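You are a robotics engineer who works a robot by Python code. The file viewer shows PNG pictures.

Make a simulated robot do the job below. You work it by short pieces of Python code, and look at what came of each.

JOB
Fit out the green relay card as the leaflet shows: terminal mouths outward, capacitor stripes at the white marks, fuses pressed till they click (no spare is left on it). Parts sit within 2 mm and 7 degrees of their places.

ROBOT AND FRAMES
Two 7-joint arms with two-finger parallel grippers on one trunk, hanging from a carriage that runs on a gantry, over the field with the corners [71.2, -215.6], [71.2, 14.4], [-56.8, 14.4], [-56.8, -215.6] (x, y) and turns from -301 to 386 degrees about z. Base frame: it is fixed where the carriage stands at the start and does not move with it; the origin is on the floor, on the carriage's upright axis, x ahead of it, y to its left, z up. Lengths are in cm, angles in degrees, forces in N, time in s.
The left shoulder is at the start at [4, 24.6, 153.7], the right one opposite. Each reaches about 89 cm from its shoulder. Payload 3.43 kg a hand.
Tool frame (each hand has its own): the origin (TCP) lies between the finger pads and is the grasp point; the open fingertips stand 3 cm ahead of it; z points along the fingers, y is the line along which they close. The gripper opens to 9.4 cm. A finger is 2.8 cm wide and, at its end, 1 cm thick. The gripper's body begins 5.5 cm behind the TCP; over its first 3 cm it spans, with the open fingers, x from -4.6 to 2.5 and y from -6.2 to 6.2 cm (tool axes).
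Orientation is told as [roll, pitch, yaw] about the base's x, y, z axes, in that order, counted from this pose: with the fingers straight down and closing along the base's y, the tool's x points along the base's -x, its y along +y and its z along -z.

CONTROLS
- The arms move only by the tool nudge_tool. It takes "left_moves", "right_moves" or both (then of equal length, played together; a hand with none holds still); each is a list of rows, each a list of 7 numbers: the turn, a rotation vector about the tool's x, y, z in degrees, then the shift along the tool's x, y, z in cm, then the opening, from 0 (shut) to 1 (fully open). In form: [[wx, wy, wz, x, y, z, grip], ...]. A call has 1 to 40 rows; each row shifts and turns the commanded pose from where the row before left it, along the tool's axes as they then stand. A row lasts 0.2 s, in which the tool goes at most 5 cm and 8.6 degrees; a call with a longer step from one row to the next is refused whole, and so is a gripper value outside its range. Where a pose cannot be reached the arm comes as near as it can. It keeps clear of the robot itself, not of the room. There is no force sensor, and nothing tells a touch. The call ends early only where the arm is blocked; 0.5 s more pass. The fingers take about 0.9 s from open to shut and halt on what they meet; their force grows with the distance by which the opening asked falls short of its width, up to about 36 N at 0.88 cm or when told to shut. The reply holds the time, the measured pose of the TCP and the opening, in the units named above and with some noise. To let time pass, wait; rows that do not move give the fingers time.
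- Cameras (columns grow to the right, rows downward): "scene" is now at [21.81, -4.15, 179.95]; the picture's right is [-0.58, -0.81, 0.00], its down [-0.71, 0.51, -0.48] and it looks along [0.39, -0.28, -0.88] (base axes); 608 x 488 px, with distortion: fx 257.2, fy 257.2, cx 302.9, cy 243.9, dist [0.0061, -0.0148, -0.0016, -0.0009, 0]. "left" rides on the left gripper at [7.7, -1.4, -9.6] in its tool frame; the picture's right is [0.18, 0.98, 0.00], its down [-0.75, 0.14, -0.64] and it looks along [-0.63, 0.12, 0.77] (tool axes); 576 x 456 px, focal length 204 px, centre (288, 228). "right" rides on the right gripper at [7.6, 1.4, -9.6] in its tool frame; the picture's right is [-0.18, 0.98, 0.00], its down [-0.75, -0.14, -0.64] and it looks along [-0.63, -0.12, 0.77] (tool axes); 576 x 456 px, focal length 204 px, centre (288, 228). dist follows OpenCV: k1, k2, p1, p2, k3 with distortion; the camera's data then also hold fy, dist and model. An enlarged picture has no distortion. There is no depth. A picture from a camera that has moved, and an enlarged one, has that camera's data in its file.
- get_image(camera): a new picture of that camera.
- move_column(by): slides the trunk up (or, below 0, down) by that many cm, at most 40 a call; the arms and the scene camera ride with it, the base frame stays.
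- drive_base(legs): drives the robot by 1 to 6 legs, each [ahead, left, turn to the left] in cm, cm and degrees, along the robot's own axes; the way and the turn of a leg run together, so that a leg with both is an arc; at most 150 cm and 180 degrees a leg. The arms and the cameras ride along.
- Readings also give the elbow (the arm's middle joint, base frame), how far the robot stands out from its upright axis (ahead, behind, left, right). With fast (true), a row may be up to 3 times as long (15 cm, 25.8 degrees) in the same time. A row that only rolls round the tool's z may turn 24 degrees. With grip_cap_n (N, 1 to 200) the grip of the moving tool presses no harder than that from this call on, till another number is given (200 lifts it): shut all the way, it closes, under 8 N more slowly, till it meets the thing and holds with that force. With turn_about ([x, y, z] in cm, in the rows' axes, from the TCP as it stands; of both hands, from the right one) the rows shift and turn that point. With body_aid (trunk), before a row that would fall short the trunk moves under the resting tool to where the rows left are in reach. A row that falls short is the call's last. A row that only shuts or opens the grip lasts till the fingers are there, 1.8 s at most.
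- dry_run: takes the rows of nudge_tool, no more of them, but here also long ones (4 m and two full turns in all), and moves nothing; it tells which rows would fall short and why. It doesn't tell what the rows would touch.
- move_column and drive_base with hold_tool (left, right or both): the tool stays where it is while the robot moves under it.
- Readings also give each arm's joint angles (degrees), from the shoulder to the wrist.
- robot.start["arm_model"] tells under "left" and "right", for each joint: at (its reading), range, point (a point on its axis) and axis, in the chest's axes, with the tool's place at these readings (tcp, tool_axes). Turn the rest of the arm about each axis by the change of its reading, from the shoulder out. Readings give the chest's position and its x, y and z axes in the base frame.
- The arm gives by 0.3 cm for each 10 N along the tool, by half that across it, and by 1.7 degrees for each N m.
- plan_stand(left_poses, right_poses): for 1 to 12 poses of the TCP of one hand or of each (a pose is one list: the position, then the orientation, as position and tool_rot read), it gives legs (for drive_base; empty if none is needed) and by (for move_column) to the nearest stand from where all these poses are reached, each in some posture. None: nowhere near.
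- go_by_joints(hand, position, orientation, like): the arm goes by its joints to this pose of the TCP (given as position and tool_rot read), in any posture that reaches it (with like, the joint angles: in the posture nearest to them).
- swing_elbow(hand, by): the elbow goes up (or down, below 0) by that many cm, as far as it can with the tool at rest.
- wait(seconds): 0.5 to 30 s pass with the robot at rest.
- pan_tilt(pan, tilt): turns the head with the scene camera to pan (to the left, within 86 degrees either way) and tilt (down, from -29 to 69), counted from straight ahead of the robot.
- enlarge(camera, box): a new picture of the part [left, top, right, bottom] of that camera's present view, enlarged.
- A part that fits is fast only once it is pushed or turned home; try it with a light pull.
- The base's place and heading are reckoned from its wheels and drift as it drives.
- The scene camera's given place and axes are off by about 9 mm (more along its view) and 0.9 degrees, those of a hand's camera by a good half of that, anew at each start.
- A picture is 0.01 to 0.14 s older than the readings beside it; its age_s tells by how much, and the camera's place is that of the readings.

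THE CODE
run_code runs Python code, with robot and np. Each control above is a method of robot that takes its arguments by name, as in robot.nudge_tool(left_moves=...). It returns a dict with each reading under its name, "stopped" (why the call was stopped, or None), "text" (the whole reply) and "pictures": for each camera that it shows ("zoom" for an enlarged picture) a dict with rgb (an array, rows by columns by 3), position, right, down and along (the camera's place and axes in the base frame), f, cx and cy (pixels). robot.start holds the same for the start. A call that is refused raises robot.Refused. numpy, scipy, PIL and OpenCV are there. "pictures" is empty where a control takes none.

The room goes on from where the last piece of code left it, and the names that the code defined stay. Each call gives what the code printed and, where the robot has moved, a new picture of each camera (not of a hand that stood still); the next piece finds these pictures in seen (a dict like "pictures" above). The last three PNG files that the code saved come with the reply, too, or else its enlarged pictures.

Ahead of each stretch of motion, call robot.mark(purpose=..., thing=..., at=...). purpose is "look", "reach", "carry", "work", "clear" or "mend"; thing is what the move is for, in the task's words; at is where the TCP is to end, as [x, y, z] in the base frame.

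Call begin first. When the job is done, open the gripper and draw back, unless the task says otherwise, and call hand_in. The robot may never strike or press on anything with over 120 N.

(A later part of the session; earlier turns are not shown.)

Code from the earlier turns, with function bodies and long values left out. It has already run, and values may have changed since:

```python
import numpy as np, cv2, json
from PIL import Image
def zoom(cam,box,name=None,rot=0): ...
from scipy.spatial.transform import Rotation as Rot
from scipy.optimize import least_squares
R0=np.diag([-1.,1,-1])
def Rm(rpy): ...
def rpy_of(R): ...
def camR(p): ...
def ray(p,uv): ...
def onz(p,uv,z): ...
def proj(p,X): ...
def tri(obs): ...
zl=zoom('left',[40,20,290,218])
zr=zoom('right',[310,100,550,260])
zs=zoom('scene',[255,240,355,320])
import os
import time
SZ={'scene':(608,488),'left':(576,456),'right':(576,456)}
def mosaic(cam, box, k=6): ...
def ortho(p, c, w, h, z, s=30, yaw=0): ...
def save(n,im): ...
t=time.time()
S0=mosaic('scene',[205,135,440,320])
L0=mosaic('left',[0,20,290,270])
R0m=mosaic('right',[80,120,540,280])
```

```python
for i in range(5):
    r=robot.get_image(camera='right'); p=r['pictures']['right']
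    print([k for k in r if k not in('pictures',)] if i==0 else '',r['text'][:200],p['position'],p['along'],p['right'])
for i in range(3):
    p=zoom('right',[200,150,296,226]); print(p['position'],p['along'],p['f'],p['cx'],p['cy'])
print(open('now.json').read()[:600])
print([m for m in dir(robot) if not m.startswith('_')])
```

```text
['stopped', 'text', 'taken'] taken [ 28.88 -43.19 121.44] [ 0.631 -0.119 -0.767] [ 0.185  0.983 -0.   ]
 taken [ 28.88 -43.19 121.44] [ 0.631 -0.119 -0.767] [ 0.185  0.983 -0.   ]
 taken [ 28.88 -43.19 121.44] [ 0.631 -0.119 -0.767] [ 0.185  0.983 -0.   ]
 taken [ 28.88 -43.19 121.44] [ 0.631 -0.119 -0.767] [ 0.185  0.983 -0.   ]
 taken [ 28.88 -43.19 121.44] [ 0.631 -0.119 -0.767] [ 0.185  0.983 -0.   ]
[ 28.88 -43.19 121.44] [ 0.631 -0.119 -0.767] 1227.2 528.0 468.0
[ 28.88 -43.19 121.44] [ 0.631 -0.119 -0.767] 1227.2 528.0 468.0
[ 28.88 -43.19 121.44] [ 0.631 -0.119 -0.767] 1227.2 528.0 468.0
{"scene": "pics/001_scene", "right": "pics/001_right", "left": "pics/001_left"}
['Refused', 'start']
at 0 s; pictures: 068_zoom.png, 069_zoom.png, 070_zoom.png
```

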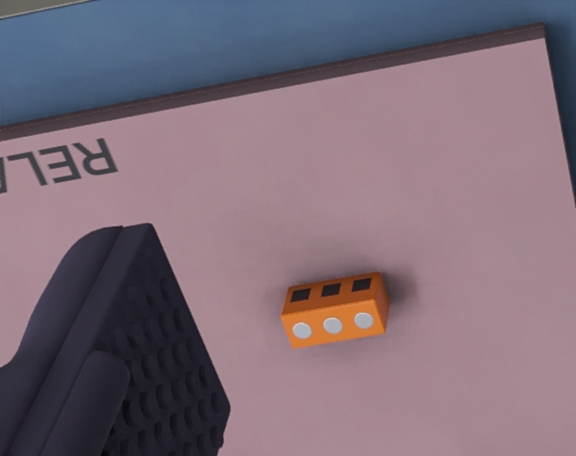

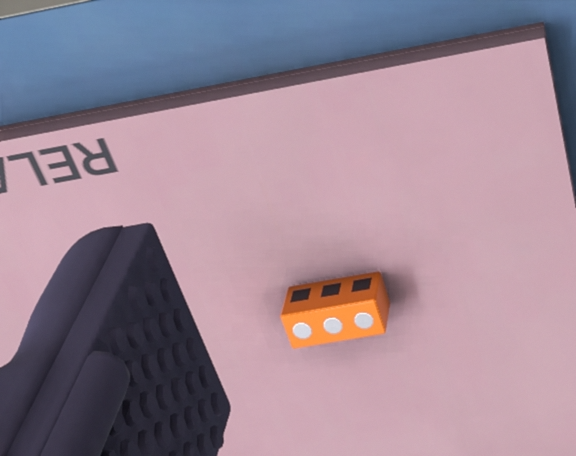

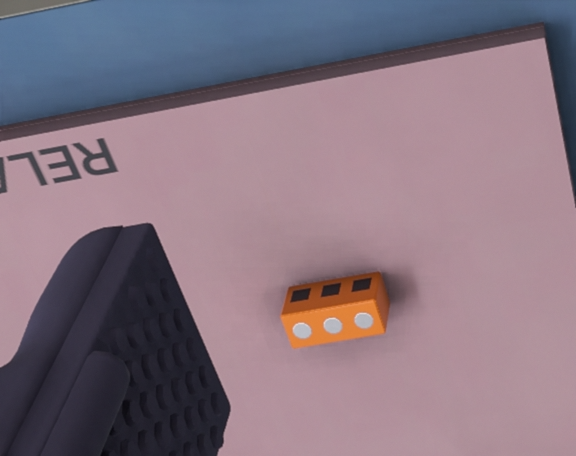

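```python
px={}
px['T1']=[(210.5,203.5),(329,204),(210,282.5),(328.5,283)]
px['C1']=[(453.5,220),(489,204.5),(489,236.5)];px['C2']=[(452.5,362.5),(488,347),(488,378.5)];px['C3']=[(451.5,505),(487,489),(487,521)]
for n,(x,y) in dict(TFL=(705,167),TFR=(1077,168.7),TNL=(701.5,657.3),TNR=(1073.5,659.5)).items():
    px[n]=[(x+39.6*i,y+30*j) for j in range(2) for i in range(3)]
for i in range(4):
    px['F%d'%(i+1)]=[(x+186.1*i,y+.8*i) for x,y in[(621,292.5),(676,292.5),(604.5,371.5),(691.5,371.5)]]
    px['N%d'%(i+1)]=[(x+186.1*i,y+.8*i) for x,y in[(604,482),(690.5,482),(619,561),(674.5,561)]]
names=[n for n in px for _ in px[n]]
P=np.array([q for n in px for q in px[n]])
def Rz(a): return Rot.from_euler('z',a,degrees=True).as_matrix()
W0=np.c_[-(P[:,1]-439.5)/40,-(P[:,0]-719.5)/40,0*P[:,0]]@Rz(-5.8).T+[52,-24,88]
# ring template matching in a locally rectified patch
def ringT(s,n):
    k=4;u=(np.arange(n*k)-(n*k-1)/2)/(s*k);U,V=np.meshgrid(u,u)
    T=np.where(np.hypot(U,V)<0.255,1.,0.3);T[(abs(U)<.09)&(abs(V)<.09)]=0
    T=cv2.resize(T.astype(np.float32),(n,n),interpolation=cv2.INTER_AREA)
    return cv2.GaussianBlur(T,(0,0),1.0)
def findholes(p,Wp,yaw,search=0.2,s=60,thr=0.8):
    n=37;T=ringT(s,n);m=int(search*s);N=n+2*m
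    g=p['rgb'][...,0].astype(np.float32) if 'g' not in p else p['g']; p['g']=g
    u=(np.arange(N)-(N-1)/2)/s;U,V=np.meshgrid(u,u);Rr=Rz(yaw) if np.isscalar(yaw) else yaw
    G=np.stack([V,U,0*U],-1).reshape(-1,3)@Rr.T
    out=[]
    for i,w in enumerate(Wp):
        if (w-p['position'])@p['along']<1: continue
        uv=proj(p,w+G).reshape(N,N,2).astype(np.float32)
        if uv.min()<2 or uv[...,0].max()>g.shape[1]-3 or uv[...,1].max()>g.shape[0]-3: continue
        pa=cv2.remap(g,uv[...,0],uv[...,1],cv2.INTER_CUBIC)
        c=cv2.matchTemplate(pa,T,cv2.TM_CCOEFF_NORMED);a,b=np.unravel_index(c.argmax(),c.shape)
        if c[a,b]<thr or min(a,b)==0 or max(a,b)==2*m: continue
        da=.5*(c[a-1,b]-c[a+1,b])/(c[a-1,b]-2*c[a,b]+c[a+1,b]);db=.5*(c[a,b-1]-c[a,b+1])/(c[a,b-1]-2*c[a,b]+c[a,b+1])
        q=proj(p,w+Rr@np.array([(a+da-m)/s,(b+db-m)/s,0]))[0]
        out.append((i,q[0],q[1],c[a,b]))
    return np.array(out).reshape(-1,4)
hL=findholes(L0,W0,-5.8);print(len(hL),len(W0),hL[:,3].min(),hL[:,3].mean())
Wl=onz(L0,hL[:,1:3],88)
# fit plane tilt so that repeated patterns are regular
idx=hL[:,0].astype(int)
def model(q):
    H={}
    ty,tx,cy,cx,cp,ry,rp,rx,t1y,t2y,ttx,tr,ca,cb,cc=q
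    H['T1']=[(tx+a,ty+b) for a in(1,-1) for b in(1.5,-1.5)]
    for i in range(3): H['C%d'%(i+1)]=[(cx-cp*i,cy+ca),(cx-cp*i+cc,cy-cb),(cx-cp*i-cc,cy-cb)]
    for n,(x,y) in dict(TFL=(ttx,t1y),TFR=(ttx,t1y-2*rp),TNL=(-ttx,t1y),TNR=(-ttx,t1y-2*rp)).items():
        H[n]=[(x+a,y+b) for a in(tr,-tr) for b in(1,0,-1)]
    for i in range(4):
        y=ry-rp*i
        H['F%d'%(i+1)]=[(rx+1,y+.7),(rx+1,y-.7),(rx-1,y+1.1),(rx-1,y-1.1)]
        H['N%d'%(i+1)]=[(-rx+1,y+1.1),(-rx+1,y-1.1),(-rx-1,y+.7),(-rx-1,y-.7)]
    return np.array([list(v)+[0] for n in px for v in H[n]])
q0=np.array([11.6,4.6,6.4,5.2,3.6,2.0,4.7,2.4,-.35,0,6.2,.38,.55,.35,.4])
def resid(v):
    q=q0.copy();fr=[0,1,2,3,4,6,7,8,10,11,13,14];q[fr]=v[6:]
    X=model(q)[idx]@Rot.from_rotvec(v[:3]).as_matrix().T+v[3:6]
    return (proj(L0,X)-hL[:,1:3]).ravel()
fr=[0,1,2,3,4,6,7,8,10,11,13,14]
s=least_squares(resid,np.r_[0,0,-.1,52,-24,87.6,q0[fr]],loss='soft_l1');print(np.degrees(s.x[:3]),s.x[3:6],s.x[6:],np.std(s.fun))
save('o.png',ortho(L0,[52,-24],4,3,88,s=10))
```

```text
69 69 0.8989657163619995 0.9319484216579492
[-0.226 -0.086 -6.168] [ 52.478 -24.435  87.492] [11.604  4.602  6.403  5.202  3.601  4.701  2.402 -0.401  6.205  0.378  0.351  0.4  ] 0.02447485646401091
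at 0 s; pictures: o.png
```

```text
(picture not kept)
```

```python
qc=np.array([11.6,4.6,6.4,5.2,3.6,2.0,4.7,2.4,-.4,0,6.2,.38,.55,.35,.4]);HO=model(qc)
def T4(R,t):
    T=np.eye(4);T[:3,:3]=R;T[:3,3]=t;return T
inv=np.linalg.inv
def camT(p): return T4(camR(p),p['position'])
def withT(p,T):
    q=dict(p);q.update(position=T[:3,3].copy(),right=T[:3,0].copy(),down=T[:3,1].copy(),along=T[:3,2].copy());return q
def dT(v): return T4(Rot.from_rotvec(v[:3]).as_matrix(),v[3:6])
def vT(T): return np.r_[Rot.from_matrix(T[:3,:3]).as_rotvec(),T[:3,3]]
def app(T,X): return np.asarray(X,float)@T[:3,:3].T+T[:3,3]
def pnp(p,Tc,search=0.3,thr=0.8,verbose=True):
    # Tc: guess of camera pose in card frame
    q=withT(p,Tc)
    for it,se in enumerate((search,0.08)):
        h=findholes(q,HO,0,search=se,thr=thr); 
        if len(h)<4: return None
        ix=h[:,0].astype(int);T0=camT(q)
        s=least_squares(lambda v:(proj(withT(q,T0@dT(v)),HO[ix])-h[:,1:3]).ravel(),np.zeros(6),loss='soft_l1',f_scale=.2)
        q=withT(q,T0@dT(s.x))
    q['holes']=h;q['Trep']=camT(p);q['rms']=np.std(s.fun)
    if verbose: print('pnp n',len(h),'rms %.3f'%np.std(s.fun),'cam',q['position'])
    return q
B=T4(Rz(-6.168),[52.478,-24.435,87.49])
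cL=pnp(L0,inv(B)@camT(L0))
# initial guesses for the others from picked corner holes
def guess(p,uv,ix):
    T0=inv(B)@camT(p)
    s=least_squares(lambda v:np.r_[(proj(withT(p,T0@dT(v)),HO[ix])-uv).ravel(),v[:3]*100,v[3:]*2],np.zeros(6));return T0@dT(s.x)
ixn=lambda n,k:names.index(n)+k
cS=pnp(S0,guess(S0,np.array([[645,726],[780,882],[494,954],[441,857]]),[ixn('TFR',0),ixn('TNR',5),ixn('C3',0),ixn('C1',0)]),thr=.6)
cR=pnp(R0m,guess(R0m,np.array([[1587,364],[1569,424],[1562,500],[1570,549]]),[ixn('N4',3),ixn('N4',1),ixn('F4',3),ixn('F4',1)]),thr=.7)
for c in(cL,cR,cS):
    Tb=c['Trep']@inv(camT(c));print(c['cam'],np.degrees(vT(Tb)[:3]),Tb[:3,3])
save('o1.png',ortho(cS,[12,-14],84,46,0,s=20))
```

```text
pnp n 69 rms 0.039 cam [-15.911  16.418  39.908]
pnp n 66 rms 0.170 cam [-31.052  16.55   90.299]
pnp n 42 rms 0.070 cam [-21.15  -21.591  33.73 ]
left [-0.206 -0.102 -6.159] [ 52.471 -24.427  87.511]
right [-0.305 -0.252 -5.595] [ 52.173 -23.951  87.699]
scene [ 0.07   0.41  -5.712] [ 50.42  -23.565  89.415]
at 0 s; pictures: o1.png
```

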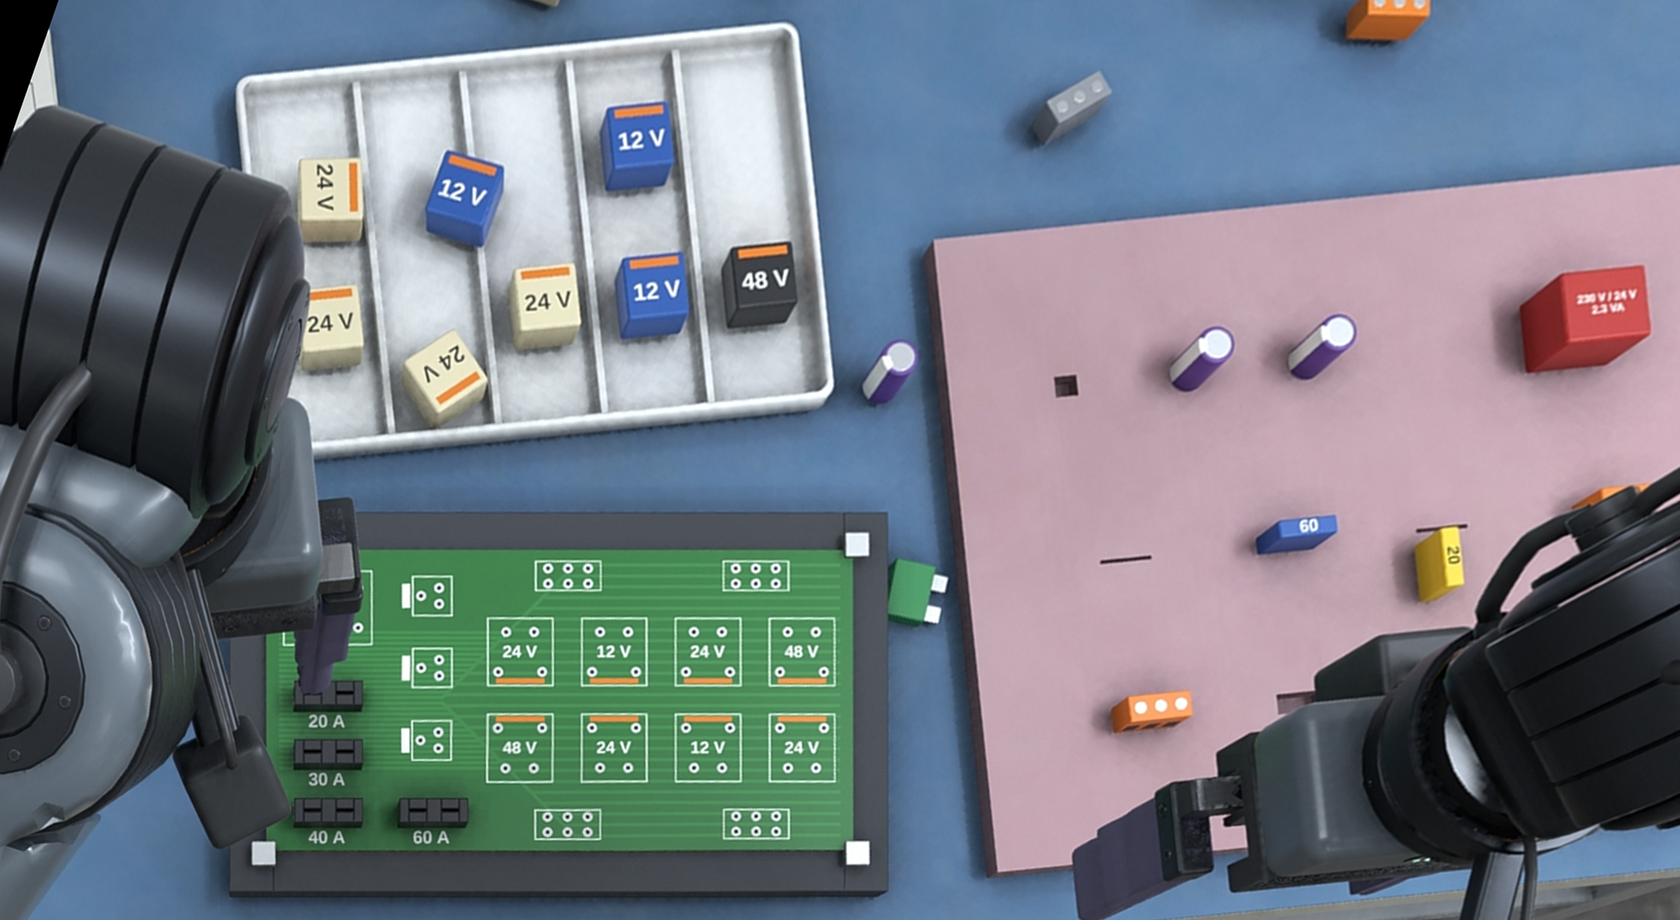

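```python
k=2196/2184
def t3(n,s=None,l=None,r=None):
    o=[]
    if s is not None:o.append((cS,s))
    if l is not None:o.append((cL,np.array(l)*k))
    if r is not None:o.append((cR,r))
    X,e=tri(o);print(n,X,e);return X
t3('I stripe',(546,541),(797,1168));t3('A stripe',(255,633),(1316,1330))
t3('cap table',(668,554),(557,1012));t3('grey term',(681,378),(415,1223));t3('or term far',(825,257),(9,1222))
t3('or term mat',(972,663),r=(1052,505));t3('mat FL',(647,487),(577,1121));t3('mat NL',(947,821),r=(1265,218))
t3('mat slot',(887,594),(62,621),(1122,659));t3('mat sq',(781,521),(301,910),(1227,817))
t3('cap1',(851,455),(18,915));t3('tray corner',(637,594),(680,990))
t3('frame FR',(721,646),(535,810),(1455,686));t3('frame NR',(882,874),(289,39))
t3('clip NR',(847,860),(383,160),(1529,230))
def crop(p,X,w,h=None,sc=1):
    h=h or w;u,v=proj(p,X)[0];M=np.array([[sc,0,-(u*sc-w/2)],[0,sc,-(v*sc-h/2)]])
    return cv2.warpAffine(p['rgb'],M,(w,h),flags=cv2.INTER_CUBIC)
ims=[crop(c,[7,-17.5,-.5],400,400,s_) for c,s_ in((cS,5),(cL,2.5),(cR,3))]
ims2=[crop(c,[-2.6,11.6,.5],400,400,s_) for c,s_ in((cS,4),(cL,2.5),(cR,2))]
save('o.png',np.vstack([np.hstack(ims),np.hstack(ims2)]))
```

```text
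I stripe [21.799 -9.886  1.058] [0.0, 0.0]
A stripe [25.147 10.425  0.914] [0.05, 0.05]
cap table [ 16.41  -16.498   1.461] [0.07, 0.07]
grey term [ 29.595 -25.548   0.748] [0.02, 0.02]
or term far [ 34.291 -41.461   0.681] [0.06, 0.06]
or term mat [ -0.669 -29.432   1.231] [0.02, 0.02]
mat FL [ 23.13  -18.797  -0.403] [0.04, 0.04]
mat NL [ -8.511 -22.07   -0.442] [0.02, 0.02]
mat slot [  7.24  -28.564  -0.534] [0.01, 0.01, 0.01]
mat sq [ 15.963 -25.569  -0.511] [0.04, 0.03, 0.02]
cap1 [ 16.712 -31.624   2.218] [0.02, 0.02]
tray corner [ 15.819 -13.719  -0.633] [0.04, 0.04]
frame FR [  9.405 -16.433  -0.243] [0.09, 0.08, 0.03]
frame NR [ -9.511 -16.289  -0.041] [0.0, 0.0]
clip NR [ -7.737 -14.823   0.211] [0.02, 0.02, 0.01]
at 0 s; pictures: o.png
```

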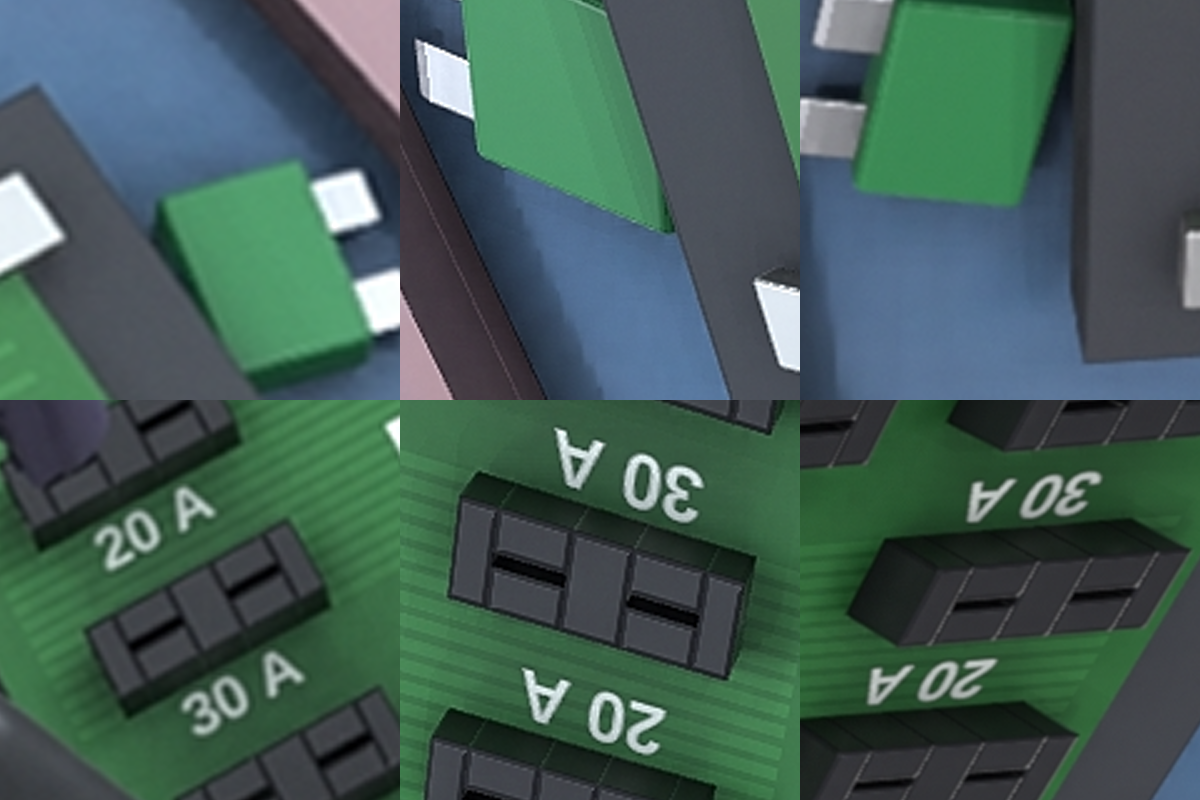

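```python
B=T4(Rz(-5.88),[52.32,-24.19,87.6])
stripes=dict(A=((248,618),(263,647)),C=((383,730),(402,701)),D=((398,622),(426,607)),E=((294,463),(328,460)),F=((313,586),(349,581)),G=((405,511),(434,495)),H=((465,584),(494,567)),I=((531,549),(560,533)),J=((459,360),(462,386)))
for n,(a,b) in stripes.items():
    X=onz(cS,[a,b],1.0);d=X[1]-X[0];print(n,X.mean(0),'len',np.linalg.norm(d).round(2),'dir',np.degrees(np.arctan2(d[1],d[0])).round(0),'base',app(B,X.mean(0)))
for n,uv,z in(('cap2',(916,415),2.2),('T',(1050,333),2.5),('f60',(980,520),1.5),('f20',(1076,494),2.4)):
    X=onz(cS,[uv],z)[0];print(n,X,app(B,X))
for n,uv,z in(('f40',(497,790),1.5),('grey2',(299,821),.7)):
    X=onz(cR,[uv],z)[0];print(n,X,app(B,X))
AM=robot.start['arm_model']
def fk(h,q,full=False):
    m=AM[h];T=np.eye(4);pts=[];axs=[]
    for i in range(7):
        a=np.array(m['axis'][i]);a=a/np.linalg.norm(a);p=np.array(m['point'][i])
        pts.append(app(T,p));axs.append(T[:3,:3]@a)
        R=Rot.from_rotvec(a*np.radians(q[i]-m['at'][i])).as_matrix();T=T@T4(R,p-R@p)
    Tt=T@T4(np.array(m['tool_axes']).T,m['tcp'])
    return (Tt,np.array(pts),np.array(axs)) if full else Tt
def ik(h,T,q0,it=80):
    rg=np.array(AM[h]['range']);mid=rg.mean(1);hw=(rg[:,1]-rg[:,0])/2;q=np.array(q0,float)
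    for k in range(it):
        Tt,pts,axs=fk(h,q,True)
        e=np.r_[T[:3,3]-Tt[:3,3],20*Rot.from_matrix(T[:3,:3]@Tt[:3,:3].T).as_rotvec()]
        J=np.r_[np.cross(axs,Tt[:3,3]-pts).T,20*axs.T]
        Jp=J.T@inv(J@J.T+2*np.eye(6));u=(q-mid)/hw
        N=np.eye(7)-np.linalg.pinv(J)@J
        dq=np.degrees(Jp@e)+(N@(-u**3*12) if k<it-12 else 0)
        dq*=min(1,15/max(abs(dq).max(),1e-9));q=np.clip(q+dq,rg[:,0],rg[:,1])
    return q,np.linalg.norm(e),(np.minimum(q-rg[:,0],rg[:,1]-q)).min()
print(np.linalg.norm(np.diff(np.array(AM['left']['point']),axis=0),axis=1))
print(robot.plan_stand(left_poses=[[83,-17,92,0,0,0],[47,-12,92,0,0,0],[49,-36,92,0,0,0],[72,-36,92,0,0,0]],right_poses=[[82,-69,92,0,0,0],[47,-12,92,0,0,0],[50,-80,92,0,0,0]])['text'])
```

```text
A [25.131 10.435  1.   ] len 2.56 dir 179.0 base [ 78.388 -16.384  88.6  ]
C [14.986  5.257  1.   ] len 2.37 dir -57.0 base [ 67.765 -20.496  88.6  ]
D [21.165  0.753  1.   ] len 2.16 dir -87.0 base [ 73.451 -25.609  88.6  ]
E [36.09   1.307  1.   ] len 2.41 dir -114.0 base [ 88.354 -26.587  88.6  ]
F [26.104  4.427  1.   ] len 2.45 dir -111.0 base [ 78.74  -22.461  88.6  ]
G [29.034 -3.774  1.   ] len 2.38 dir -85.0 base [ 80.815 -30.919  88.6  ]
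H [21.638 -4.619  1.   ] len 2.36 dir -85.0 base [ 73.371 -31.001  88.6  ]
I [21.851 -9.876  1.   ] len 2.38 dir -86.0 base [ 73.045 -36.252  88.6  ]
J [ 37.918 -11.622   1.   ] len 2.47 dir 158.0 base [ 88.848 -39.636  88.6  ]
cap2 [ 17.346 -37.65    2.2  ] [ 65.717 -63.419  89.8  ]
T [ 18.442 -50.423   2.5  ] [ 65.499 -76.237  90.1  ]
f60 [  8.094 -36.574   1.5  ] [ 56.625 -61.401  89.1  ]
f20 [  6.137 -43.079   2.4  ] [ 54.011 -67.671  90.   ]
f40 [  9.757 -52.503   1.5  ] [ 56.647 -77.416  89.1  ]
grey2 [ 11.484 -61.832   0.7  ] [ 57.41  -86.873  88.3  ]
[ 7.3   10.161 23.921 28.48   7.809  5.5  ]
legs: [[37.5, -30.0, 0.0]]
by: -10.0
at 0 s; pictures: scene
```

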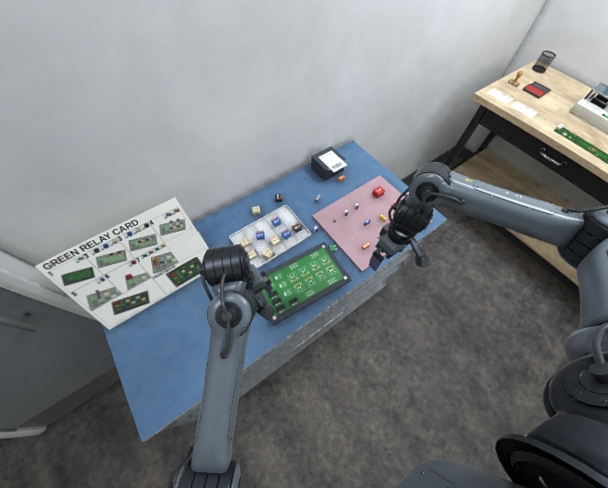

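```python
seeds={'left':[[23.7,-11,-38.7,89,15.6,-115,25],[20,40,-20,90,-40,-50,60],[20,70,-33,104,-82,-20,111],[10,20,0,80,0,-70,0]],'right':[[20,70.8,-33.7,104.4,-82.4,-20.6,111.8],[20,40,-20,90,-40,-50,60],[10,20,0,80,0,-70,0]]}
def best(h,pos,yaw,st,rp=(0,0)):
    T=T4(Rm([rp[0],rp[1],yaw]),np.array(pos)-st);o=[]
    for s_ in seeds[h][1:2]+seeds[h][-1:]:
        q,e,m=ik(h,T,s_,50);o.append((m if e<.1 else -e,q))
    return max(o,key=lambda x:x[0])
Lp=[(78,-16,91),(72,-36,91),(87,-27,91),(88,-39,91),(88,-39,100),(55,-22,91),(49,-36,91),(47,-12,91),(49,-36,100)]
Rp=[(82,-69,91),(57,-87,91),(65,-76,92),(50,-53,92),(79,-53,91),(67,-42,91),(58,-13,92),(46,-12,92),(45,-35,91),(46,-12,102)]
t=time.time()
for st in [(20,-35,143),(25,-35,143),(25,-35,137),(30,-35,143),(25,-40,140),(20,-40,135),(30,-40,148)]:
    print(st,[round(best('left',p,0,np.array(st))[0]) for p in Lp],[round(best('right',p,0,np.array(st))[0]) for p in Rp])
print(time.time()-t)
```

```text
(20, -35, 143) [27, 13, -2, -6, -3, 18, 18, 22, 4] [32, 20, 18, 19, 27, 19, -5, 2, 19, 1]
(25, -35, 143) [23, 14, 16, -3, 2, 20, 19, 19, 4] [27, 25, 17, 21, 23, 19, -1, 4, 19, 3]
(25, -35, 137) [13, 14, 17, 0, 4, 10, 9, 9, -3] [17, 22, 11, 11, 14, 10, -1, 4, 10, -1]
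(30, -35, 143) [20, 17, 19, 5, 6, 22, 19, 14, 5] [22, 34, 18, 16, 20, 18, 2, 7, 20, 5]
(25, -40, 140) [18, 17, 22, 5, 10, 16, 15, 14, 0] [21, 21, 12, 16, 18, 15, -11, -5, 14, -7]
(20, -40, 135) [14, 12, 18, -2, 5, 6, 6, 8, -5] [18, 13, 8, 5, 16, 10, -14, -8, 6, -10]
(30, -40, 148) [24, 21, 24, 6, 12, 31, 29, 26, 15] [27, 33, 19, 28, 25, 22, -10, -6, 27, -3]
10.260472774505615
at 0 s; pictures: none, as the robot has not moved
```

```python
st=robot.start['pictures']['scene']
print(onz(st,[(475,97),(545,63),(600,190),(443,218),(353,141),(143,441)],86))
FL=mosaic('left',[185,160,400,270]);FR=mosaic('right',[180,150,420,270])
print(FL['cx'],FL['cy'],FR['cx'],FR['cy'])
save('a.png',FL['rgb'][:700,:1300]);save('b.png',np.clip(FR['rgb'][:720,:1450]*1.3,0,255).astype(np.uint8))
```

```text
[[  85.776 -179.035   86.   ]
 [  82.452 -256.799   86.   ]
 [   4.193 -168.232   86.   ]
 [  38.443  -92.035   86.   ]
 [  99.194  -92.286   86.   ]
 [  37.097   42.85    86.   ]]
618.0 408.0 648.0 468.0
at 0 s; pictures: a.png, b.png
```

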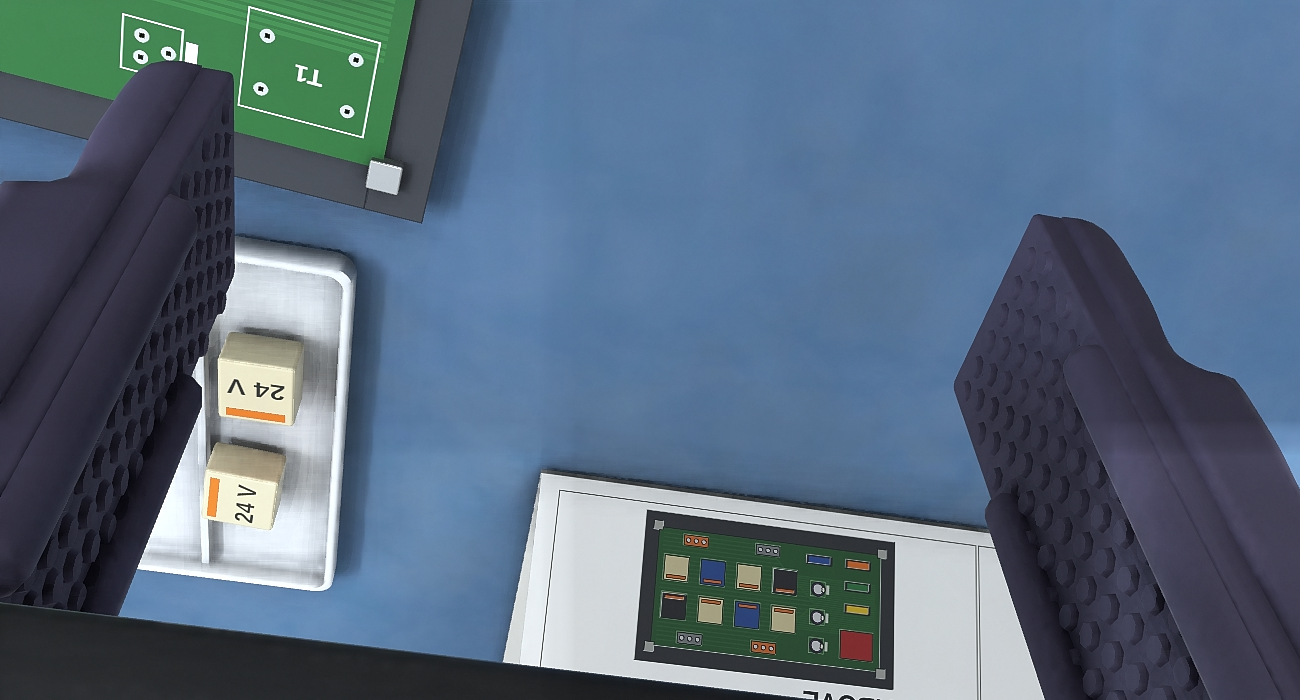

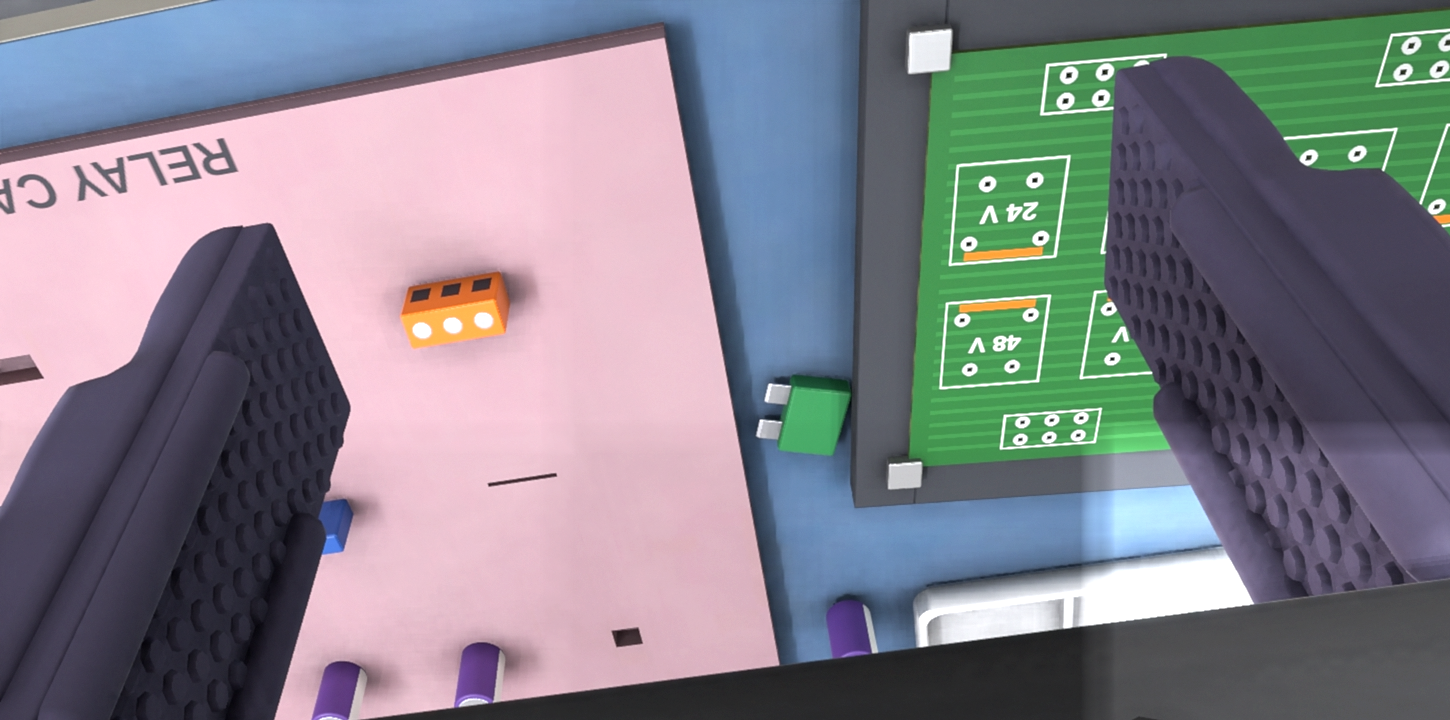

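```python
# nominal mounts
def mount(pos,right,down,along):
    return T4(camR(dict(right=right,down=down,along=along)),pos)
MN={}
for h,pp in(('left',L0),('right',R0m)):
    Tt=T4(np.array(AM[h]['tool_axes']).T,np.array(AM[h]['tcp'])+[0,0,153.75])
    u,s_,vt=np.linalg.svd(Tt[:3,:3]);Tt[:3,:3]=u@vt
    MN[h]=inv(Tt)@camT(pp);print(h,MN[h])
def ony(p,uv,y):
    d=ray(p,uv);o=p['position'];return o+d*((y-o[1])/d[:,1])[:,None]
fl=withT(FL,MN['left']);fr_=withT(FR,MN['right'])
print(ony(fl,[(233,73),(235,276),(186,205),(200,385)],-4.695));print(ony(fl,[(1036,215),(954,386),(1068,355),(988,503)],4.695))
print(ony(fr_,[(271,224),(350,408),(243,362),(320,522)],-4.695));print(ony(fr_,[(1117,71),(1105,278),(1174,200),(1154,400)],4.695))
def onx(p,uv,x):
    d=ray(p,uv);o=p['position'];return o+d*((x-o[0])/d[:,0])[:,None]
print('outer',onx(fl,[(233,73),(198,65),(160,62),(128,80),(72,178),(0,183)],1.35))
print('outer',onx(fl,[(1036,215),(1060,217),(1085,219),(1112,238),(1175,355),(1235,380)],1.35))
```

```text
left [[ 0.184 -0.754 -0.63   7.73 ]
 [ 0.983  0.141  0.118 -1.411]
 [-0.    -0.641  0.768 -9.62 ]
 [ 0.     0.     0.     1.   ]]
right [[-0.185 -0.753 -0.631  7.555]
 [ 0.983 -0.142 -0.118  1.41 ]
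 [-0.001 -0.642  0.767 -9.738]
 [ 0.     0.     0.     1.   ]]
[[ 0.805 -4.695  3.927]
 [-2.051 -4.695  3.876]
 [ 0.271 -4.695  1.812]
 [-2.442 -4.695  2.067]]
[[ 1.373  4.695  2.681]
 [-1.249  4.695  2.735]
 [ 0.885  4.695  0.65 ]
 [-1.35   4.695  0.677]]
[[ 0.936 -4.695  4.211]
 [-2.038 -4.695  4.202]
 [ 0.385 -4.695  1.94 ]
 [-2.147 -4.695  1.919]]
[[ 2.6    4.695  0.799]
 [ 0.46   4.695  0.793]
 [ 2.193  4.695 -0.831]
 [ 0.147  4.695 -0.813]]
outer [[ 1.35  -4.437  2.861]
 [ 1.35  -4.818  2.908]
 [ 1.35  -5.195  2.83 ]
 [ 1.35  -5.375  2.317]
 [ 1.35  -5.273  0.308]
 [ 1.35  -5.805  0.044]]
outer [[ 1.35   4.717  2.726]
 [ 1.35   5.028  2.776]
 [ 1.35   5.356  2.832]
 [ 1.35   5.578  2.481]
 [ 1.35   5.522  0.25 ]
 [ 1.35   6.061 -0.031]]
at 0 s; pictures: none, as the robot has not moved
```

```python
Lp=[((68.5,-20,90.5),27),((68.5,-20,96),27),((80,-31,90.5),89),((80,-31,96),-91),((89,-27,90.5),-30),((89,-38.5,90.5),62),((89,-38.5,96),-28),((72,-36,90.5),0),((72,-15,90.5),0),((55,-22.5,91),-6),((54.5,-27,91),84),((54.5,-27,96),-96),((53.5,-36.5,91),-6),((48.7,-36,96),-6),((50,-22,96),-6)]
for st in [(30,-42,148),(33,-45,148),(33,-45,150),(30,-48,147),(35,-45,153.7),(38,-48,153.7)]:
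    o=[best('left',p,y,np.array(st)) for p,y in Lp]
    print(st,[round(a[0]) for a in o])
    if st==(33,-45,148):
        for a in o: print('    ',a[1].round(0))
```

```text
(30, -42, 148) [24, 18, 16, 19, 24, 7, 15, 22, 23, 30, 31, 23, 28, 22, 17]
(33, -45, 148) [23, 19, 19, 19, 28, 14, 20, 24, 22, 27, 29, 19, 30, 20, 15]
     [-11.   0.   7.  98. -35. -87.  55.]
     [-13.  -3.   6. 109. -16. -96.  37.]
     [  9.  -4. -15.  76.  18. -86.  87.]
     [  9.  -4.  -7.  85. -27. -95. -57.]
     [ 39.   8. -27.  40. -56. -62.  40.]
     [ 31.  -9. -17.  44.  -7. -76.  88.]
     [ 40.  -3. -24.  43. -59. -74.  50.]
     [  1.   1. -19.  87. -34. -87.  53.]
     [ -6.  -1.  11.  94. -12. -88.   1.]
     [-35.   5.  -3. 117. -11. -81.  11.]
     [-31.   8. -24. 115.  39. -81.  70.]
     [-35.   7.  -9. 125. -23. -89. -61.]
     [-19.  18. -36. 111. -29. -85.  62.]
     [-25.  24. -40. 124. -19. -90.  59.]
     [ 11.  57. -64. 127. -69. -55. 133.]
(33, -45, 150) [27, 22, 18, 21, 30, 13, 20, 26, 24, 30, 32, 23, 34, 24, 19]
(30, -48, 147) [23, 17, 20, 19, 30, 15, 22, 23, 23, 22, 29, 20, 28, 18, 16]
(35, -45, 153.7) [35, 23, 18, 25, 30, 13, 21, 31, 28, 39, 31, 29, 41, 29, 25]
(38, -48, 153.7) [34, 20, 20, 25, 32, 18, 26, 35, 28, 36, 26, 27, 39, 26, 23]
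at 0 s; pictures: none, as the robot has not moved
```

```python
robot.mark(purpose='reach',thing='first 24 V relay',at=[68.5,-20.5,96])
r=robot.drive_base(legs=[[36,-46,0]]);print(r['text'])
r=robot.pan_tilt(pan=35,tilt=69);print(r['text'])
```

```text
time: 3.4
left_position: [81.9, -51.19, 117.61]
left_tool_rot: [0.1, 0.1, -0.1]
left_width: 9.39
left_joint angles: [23.7, -11.0, -38.7, 89.1, 15.6, -115.2, 25.4]
left_elbow: [55.24, -30.21, 124.82]
right_position: [72.27, -90.9, 111.66]
right_tool_rot: [-0.1, 0.1, 0.0]
right_width: 9.39
right_joint angles: [20.0, 70.8, -33.7, 104.4, -82.4, -20.6, 111.8]
right_elbow: [46.57, -102.17, 142.54]
trunk travel left (down, up): [-69.0, 9.1]
robot x, y, heading: [35.94, -46.18, -0.1]
stands out: [51.2, 9.4, 31.4, 63.7]
chest position: [35.77, -46.3, 153.71]
chest axes: [[1.0, 0.0, -0.0002], [0.0, 1.0, 0.0001], [0.0002, -0.0001, 1.0]]
head pan, tilt: [-35.5, 61.2]
time: 5.2
left_position: [81.95, -51.24, 117.63]
left_tool_rot: [0.1, 0.1, -0.1]
left_width: 9.39
left_joint angles: [23.7, -11.0, -38.7, 89.1, 15.6, -115.2, 25.4]
left_elbow: [55.24, -30.21, 124.82]
right_position: [72.18, -90.92, 111.73]
right_tool_rot: [-0.2, 0.0, 0.0]
right_width: 9.39
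right_joint angles: [20.0, 70.8, -33.7, 104.4, -82.4, -20.6, 111.8]
right_elbow: [46.58, -102.08, 142.64]
trunk travel left (down, up): [-69.0, 9.1]
robot x, y, heading: [35.97, -46.21, -0.1]
stands out: [51.2, 9.4, 31.3, 63.7]
chest position: [35.81, -46.34, 153.71]
chest axes: [[1.0, 0.0, 0.0], [0.0, 1.0, 0.0], [0.0, 0.0, 1.0]]
head pan, tilt: [35.0, 68.7]
at 5 s; pictures: scene, right, left
```

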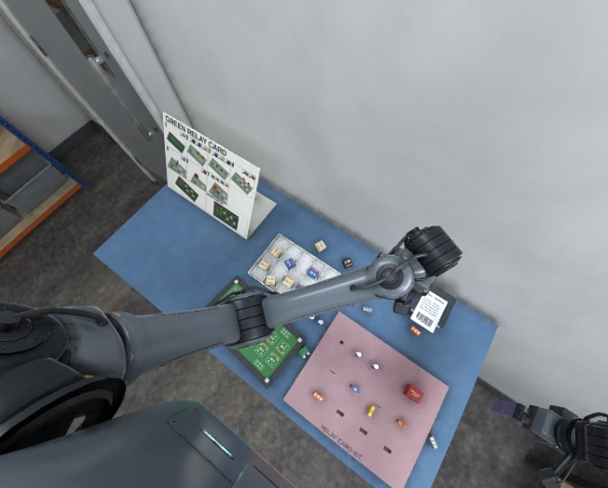

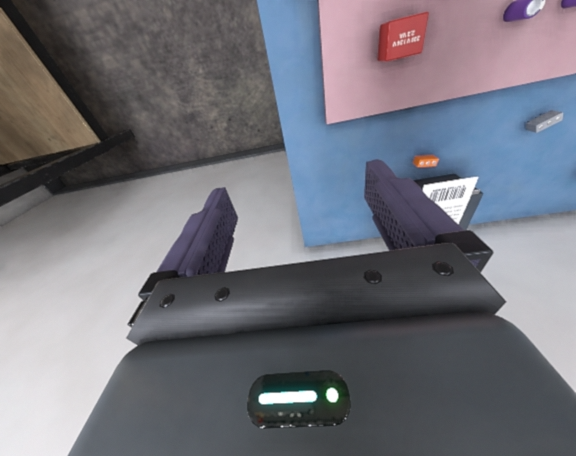

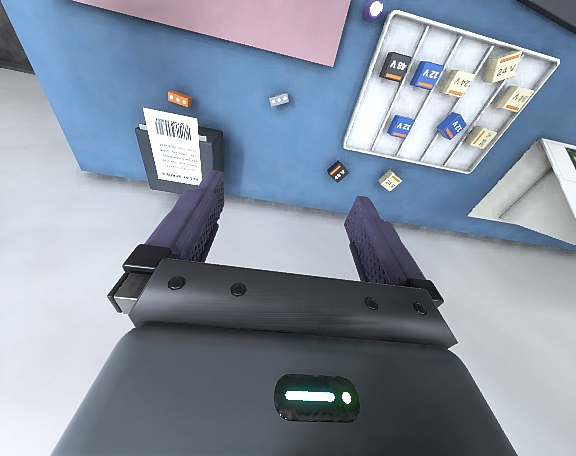

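```python
S1=mosaic('scene',[215,225,450,480]);L1=mosaic('left',[320,5,560,200])
print(S1['n'],L1['n'])
save('a.png',L1['rgb'][:1200,:1480]);save('b.png',S1['rgb'][400:1560,380:1480])
for c in('left','right','scene'):print(c,seen[c]['position'],seen[c]['along'])
```

```text
12 9
left [ 74.24 -52.59 127.28] [ 0.631  0.117 -0.767]
right [ 64.67 -89.54 121.39] [ 0.631 -0.118 -0.766]
scene [ 56.8  -42.83 179.08] [ 0.297  0.208 -0.932]
at 5 s; pictures: a.png, b.png
```

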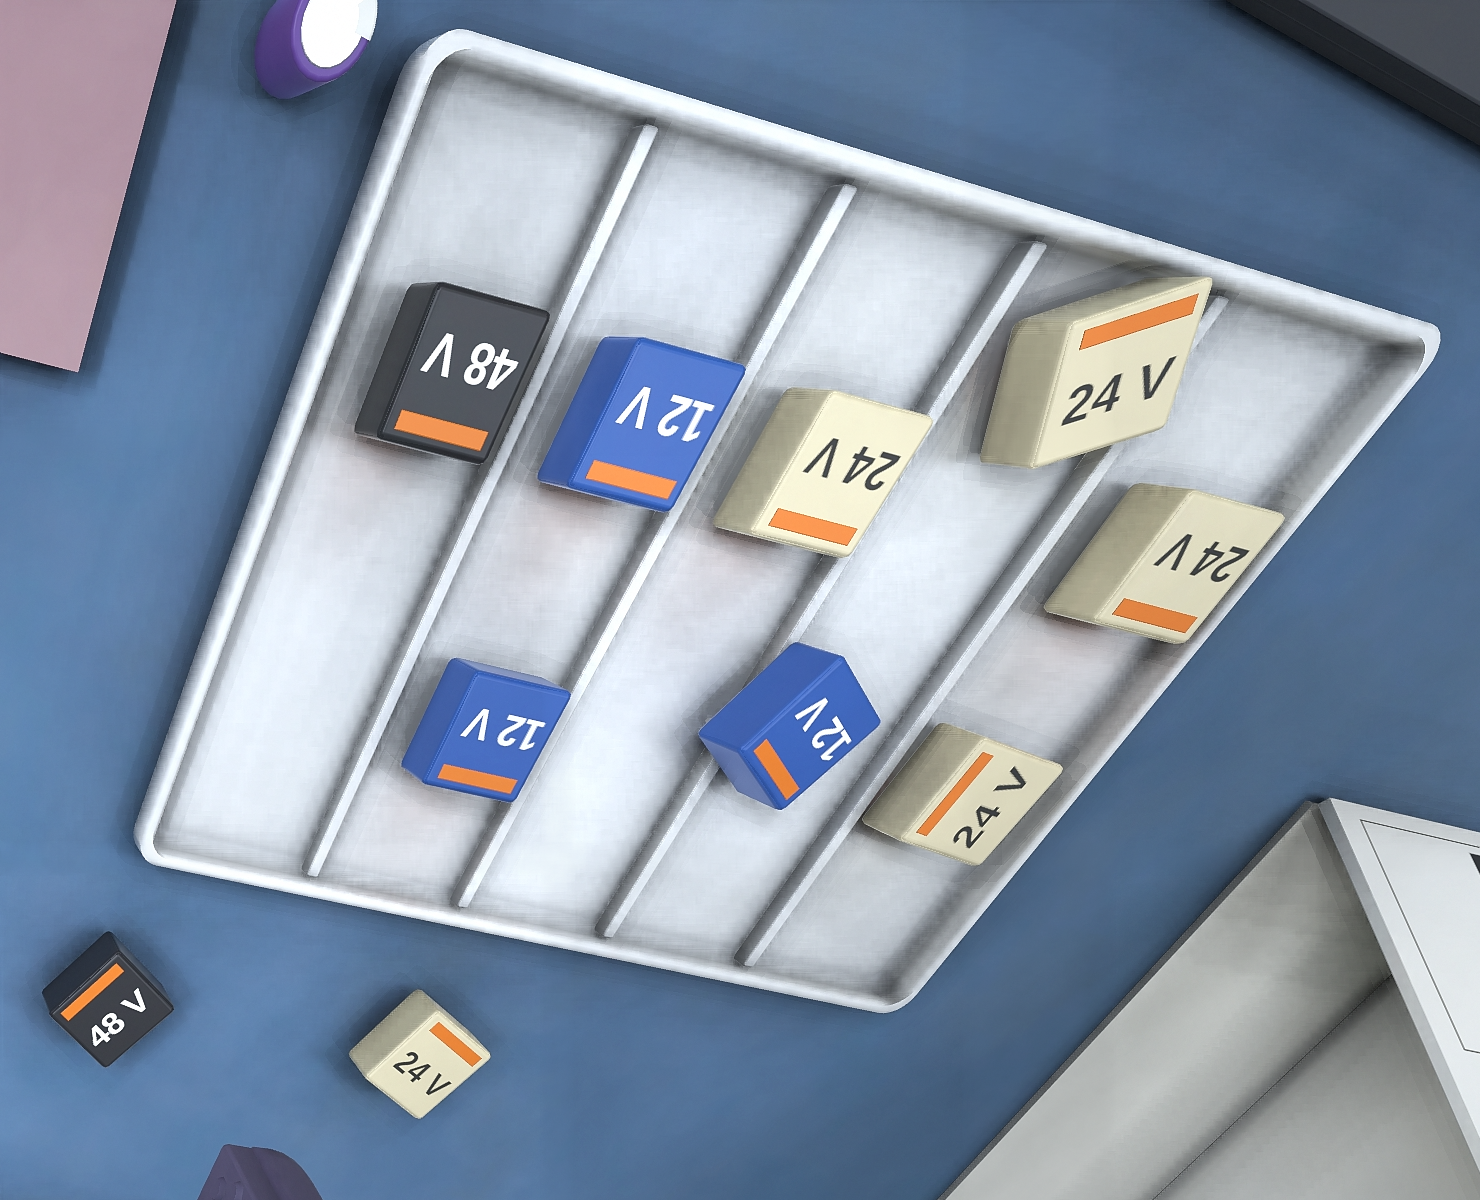

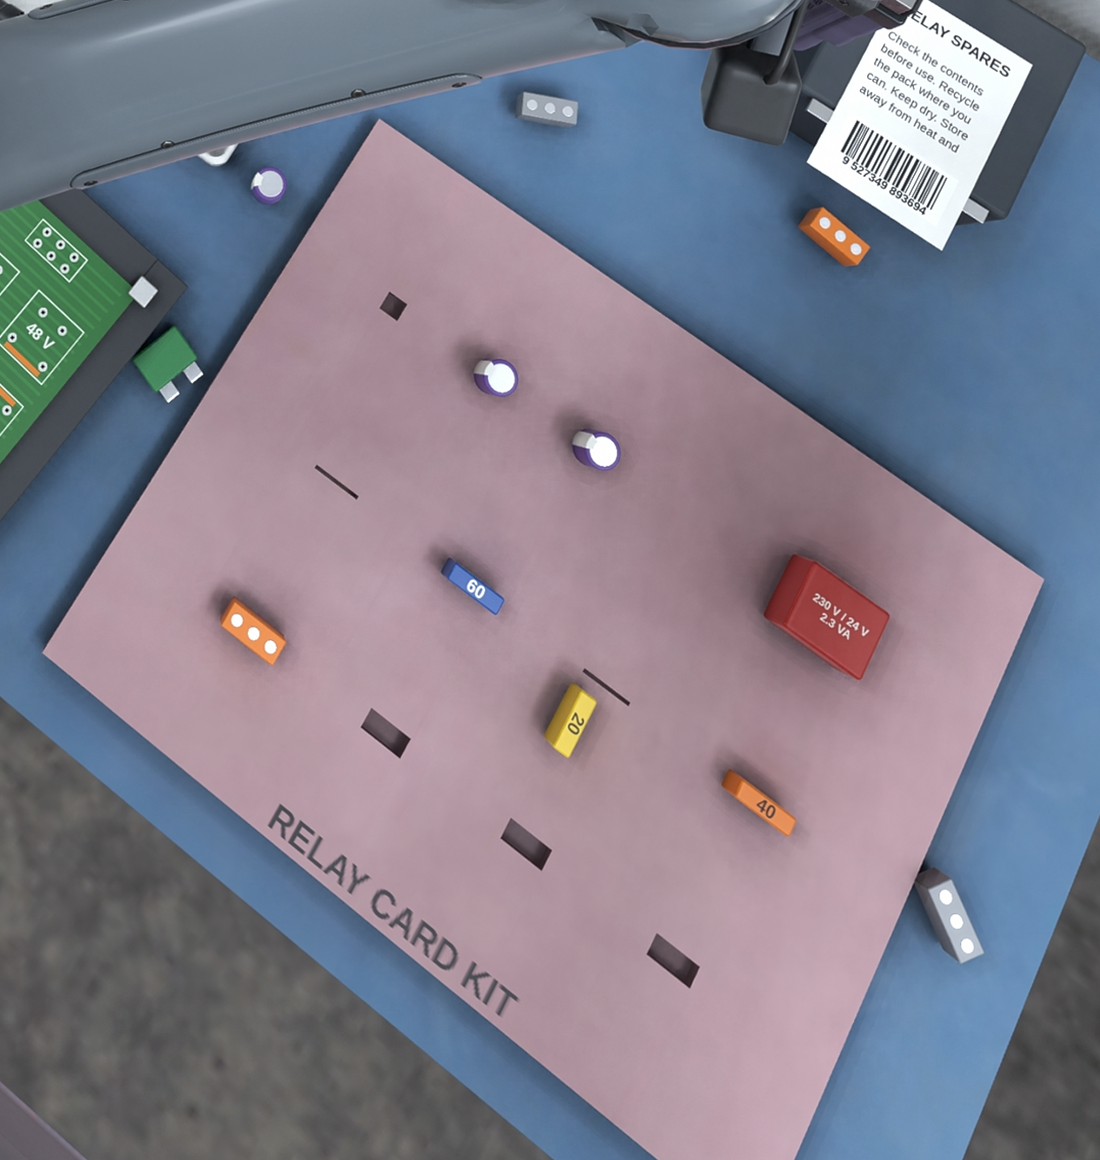

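```python
from scipy.ndimage import gaussian_filter1d
def fimg(p):
    if 'fi' not in p: p['fi']=cv2.GaussianBlur(p['rgb'].astype(np.float32),(0,0),0.7)
    return p['fi']
def measure(p,P0,P1,w=6,n=14,ch=None,trim=.12,minG=2.5):
    # find image edge points along the projected segment; ch: colour weights, edge rises along +normal
    a,b=proj(p,[P0,P1]);L=np.linalg.norm(b-a)
    if L<6: return np.zeros((0,2)),np.zeros(0)
    t=(b-a)/L;nn=np.array([-t[1],t[0]]);n=int(min(n,max(3,L/4)))
    c=a+np.linspace(trim,1-trim,n)[:,None]*(b-a);s=np.arange(-w-2,w+2.01,.25);al=np.linspace(-1,1,5)*min(3,L*.3/n)
    G=c[:,None,None,:]+s[None,:,None,None]*nn+al[None,None,:,None]*t
    im=fimg(p);H,W=im.shape[:2]
    ok=(G[...,0].min((1,2))>1)&(G[...,1].min((1,2))>1)&(G[...,0].max((1,2))<W-2)&(G[...,1].max((1,2))<H-2)
    v=cv2.remap(im,G[...,0].reshape(n,-1).astype(np.float32),G[...,1].reshape(n,-1).astype(np.float32),cv2.INTER_LINEAR).reshape(n,len(s),5,3).mean(2)
    g=gaussian_filter1d(v,3,axis=1,order=1)*4
    m=np.linalg.norm(g,axis=2) if ch is None else g@np.array(ch,float)/np.linalg.norm(ch)
    wt=np.exp(-.5*(s/(w*.9))**2)*(abs(s)<=w);k=(m*wt).argmax(1);pts=[];gs=[]
    for i in range(n):
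        j=k[i]
        for _ in range(12):
            if j+1<len(s)-1 and m[i,j+1]>m[i,j]: j+=1
            elif j>1 and m[i,j-1]>m[i,j]: j-=1
        if not ok[i] or m[i,j]<minG or abs(s[j])>w: continue
        d=m[i,j-1]-2*m[i,j]+m[i,j+1];o=.5*(m[i,j-1]-m[i,j+1])/d if d<0 else 0
        pts.append(c[i]+(s[j]+.25*o)*nn);gs.append(m[i,j])
    return np.array(pts).reshape(-1,2),np.array(gs)
def linedist(p,P0,P1,pts):
    a,b=proj(p,[P0,P1]);t=(b-a)/np.linalg.norm(b-a);return (pts-a)@np.array([-t[1],t[0]])
def rect_edges(T,x0,x1,y0,y1,z,ch,tag):
    c=app(T,[(x0,y0,z),(x0,y1,z),(x1,y1,z),(x1,y0,z)])
    return {(tag,i):(c[i],c[(i+1)%4],ch) for i in range(4)}
def box_edges(T,a,b,h,r,cam):
    # silhouette of a rounded box, top centre at the origin
    lo=np.array([-a+r,-b+r,-h+r]);hi=np.array([a-r,b-r,-r]);c=app(inv(T),cam);E={}
    for ax in range(3):
        i,j=[k for k in range(3) if k!=ax]
        for si in(-1,1):
            for sj in(-1,1):
                p0=lo.copy();p0[i]=hi[i] if si>0 else lo[i];p0[j]=hi[j] if sj>0 else lo[j];p1=p0.copy();p1[ax]=hi[ax]
                vi=(c[i]-p0[i])*si>0;vj=(c[j]-p0[j])*sj>0
                n=np.cross(np.eye(3)[ax],c-p0);n/=np.linalg.norm(n)
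                if n[i]*si+n[j]*sj<0:n=-n
                E[('b',ax,si,sj)]=(app(T,p0+r*n),app(T,p1+r*n),None if vi!=vj else 'hide')
    return E
def fitedges(fun,x0,free,ws=(10,5,3),prior=None,show=False,fs=.4):
    # fun(x)-> list of (picture, edge dict)
    x=np.array(x0,float);free=list(free)
    for w in ws:
        M=[]
        for vi,(p,E) in enumerate(fun(x)):
            for k,(P0,P1,ch) in E.items():
                if isinstance(ch,str): continue
                pts,g=measure(p,P0,P1,w=w,ch=ch)
                if 'mask' in p and len(pts): pts=pts[~p['mask'](pts)]
                if len(pts):M.append((vi,k,pts))
        def res(v):
            y=x.copy();y[free]=v;F=fun(y)
            o=[linedist(F[vi][0],*F[vi][1][k][:2],pts) for vi,k,pts in M]
            if prior is not None:o.append(prior(y))
            return np.concatenate(o)
        s=least_squares(res,x[free],loss='cauchy',f_scale=max(fs,w/8),max_nfev=25);x[free]=s.x
    return x,dict(M=M,med=float(np.median(abs(s.fun))),n=len(s.fun),inl=float(np.mean(abs(s.fun)<1)))
def draw(p,E,X,w=320,sc=2,M=None):
    u,v=proj(p,X)[0];im=crop(p,X,w,w,sc).copy();f=lambda q:tuple(int(round(z*16)) for z in((q-[u,v])*sc+w/2))
    for k,(P0,P1,ch) in E.items():
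        if isinstance(ch,str):continue
        a,b=proj(p,[P0,P1]);cv2.line(im,f(a),f(b),(255,0,255),1,cv2.LINE_AA,4)
    return im
def P6(x): return T4(Rot.from_euler('xyz',x[3:6],degrees=True).as_matrix(),x[:3])
OR=(1,0,-1)
def relay_edges(T,d,cam,body=True):
    a,b,h,r,s0,s1,sl=d
    E=rect_edges(T,s0,s1,-sl,sl,0.0,OR,'s')
    if body:E.update(box_edges(T,a,b,h,r,cam))
    return E
# register the new views
dS=inv(cS['Trep'])@B@camT(cS);dL=inv(cL['Trep'])@B@camT(cL)
cS1=None
for dx,dy in[(0,0),(.4,0),(-.4,0),(0,.4),(0,-.4),(.4,.4),(-.4,.4),(.4,-.4),(-.4,-.4)]:
    Tg=inv(B)@camT(S1)@dS;Tg[:2,3]+=[dx,dy]
    h=findholes(withT(S1,Tg),HO,0,search=.3,thr=.6);print(dx,dy,len(h))
    if len(h)>25: cS1=pnp(S1,Tg,thr=.6);break
Tb=cS1['Trep']@dS@inv(camT(cS1));print(np.degrees(vT(Tb)[:3]),Tb[:3,3])
cL1=withT(L1,inv(B)@camT(L1)@dL);cL1['Trep']=camT(L1)
for n,uv in dict(I=(441,430),H=(631,480),D=(813,527),B=(1154,615),G=(477,779),A=(955,794),J=(92,992),E=(455,1044),C=(1139,321),F=(776,769)).items():print(n,onz(cL1,[uv],1.0)[0])
```

```text
0 0 3
0.4 0 27
pnp n 27 rms 0.050 cam [  6.996 -16.621  89.157]
[ 0.173  0.081 -5.867] [ 52.009 -24.355  87.78 ]
I [22.061 -9.774  1.   ]
H [21.541 -4.387  1.   ]
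D [21.004  0.982  1.   ]
B [19.935 11.67   1.   ]
G [29.005 -3.655  1.   ]
A [25.227 10.446  1.   ]
J [ 38.461 -11.81    1.   ]
E [36.605  0.982  1.   ]
C [15.303  5.279  1.   ]
F [26.204  4.715  1.   ]
at 5 s; pictures: none, as the robot has not moved
```

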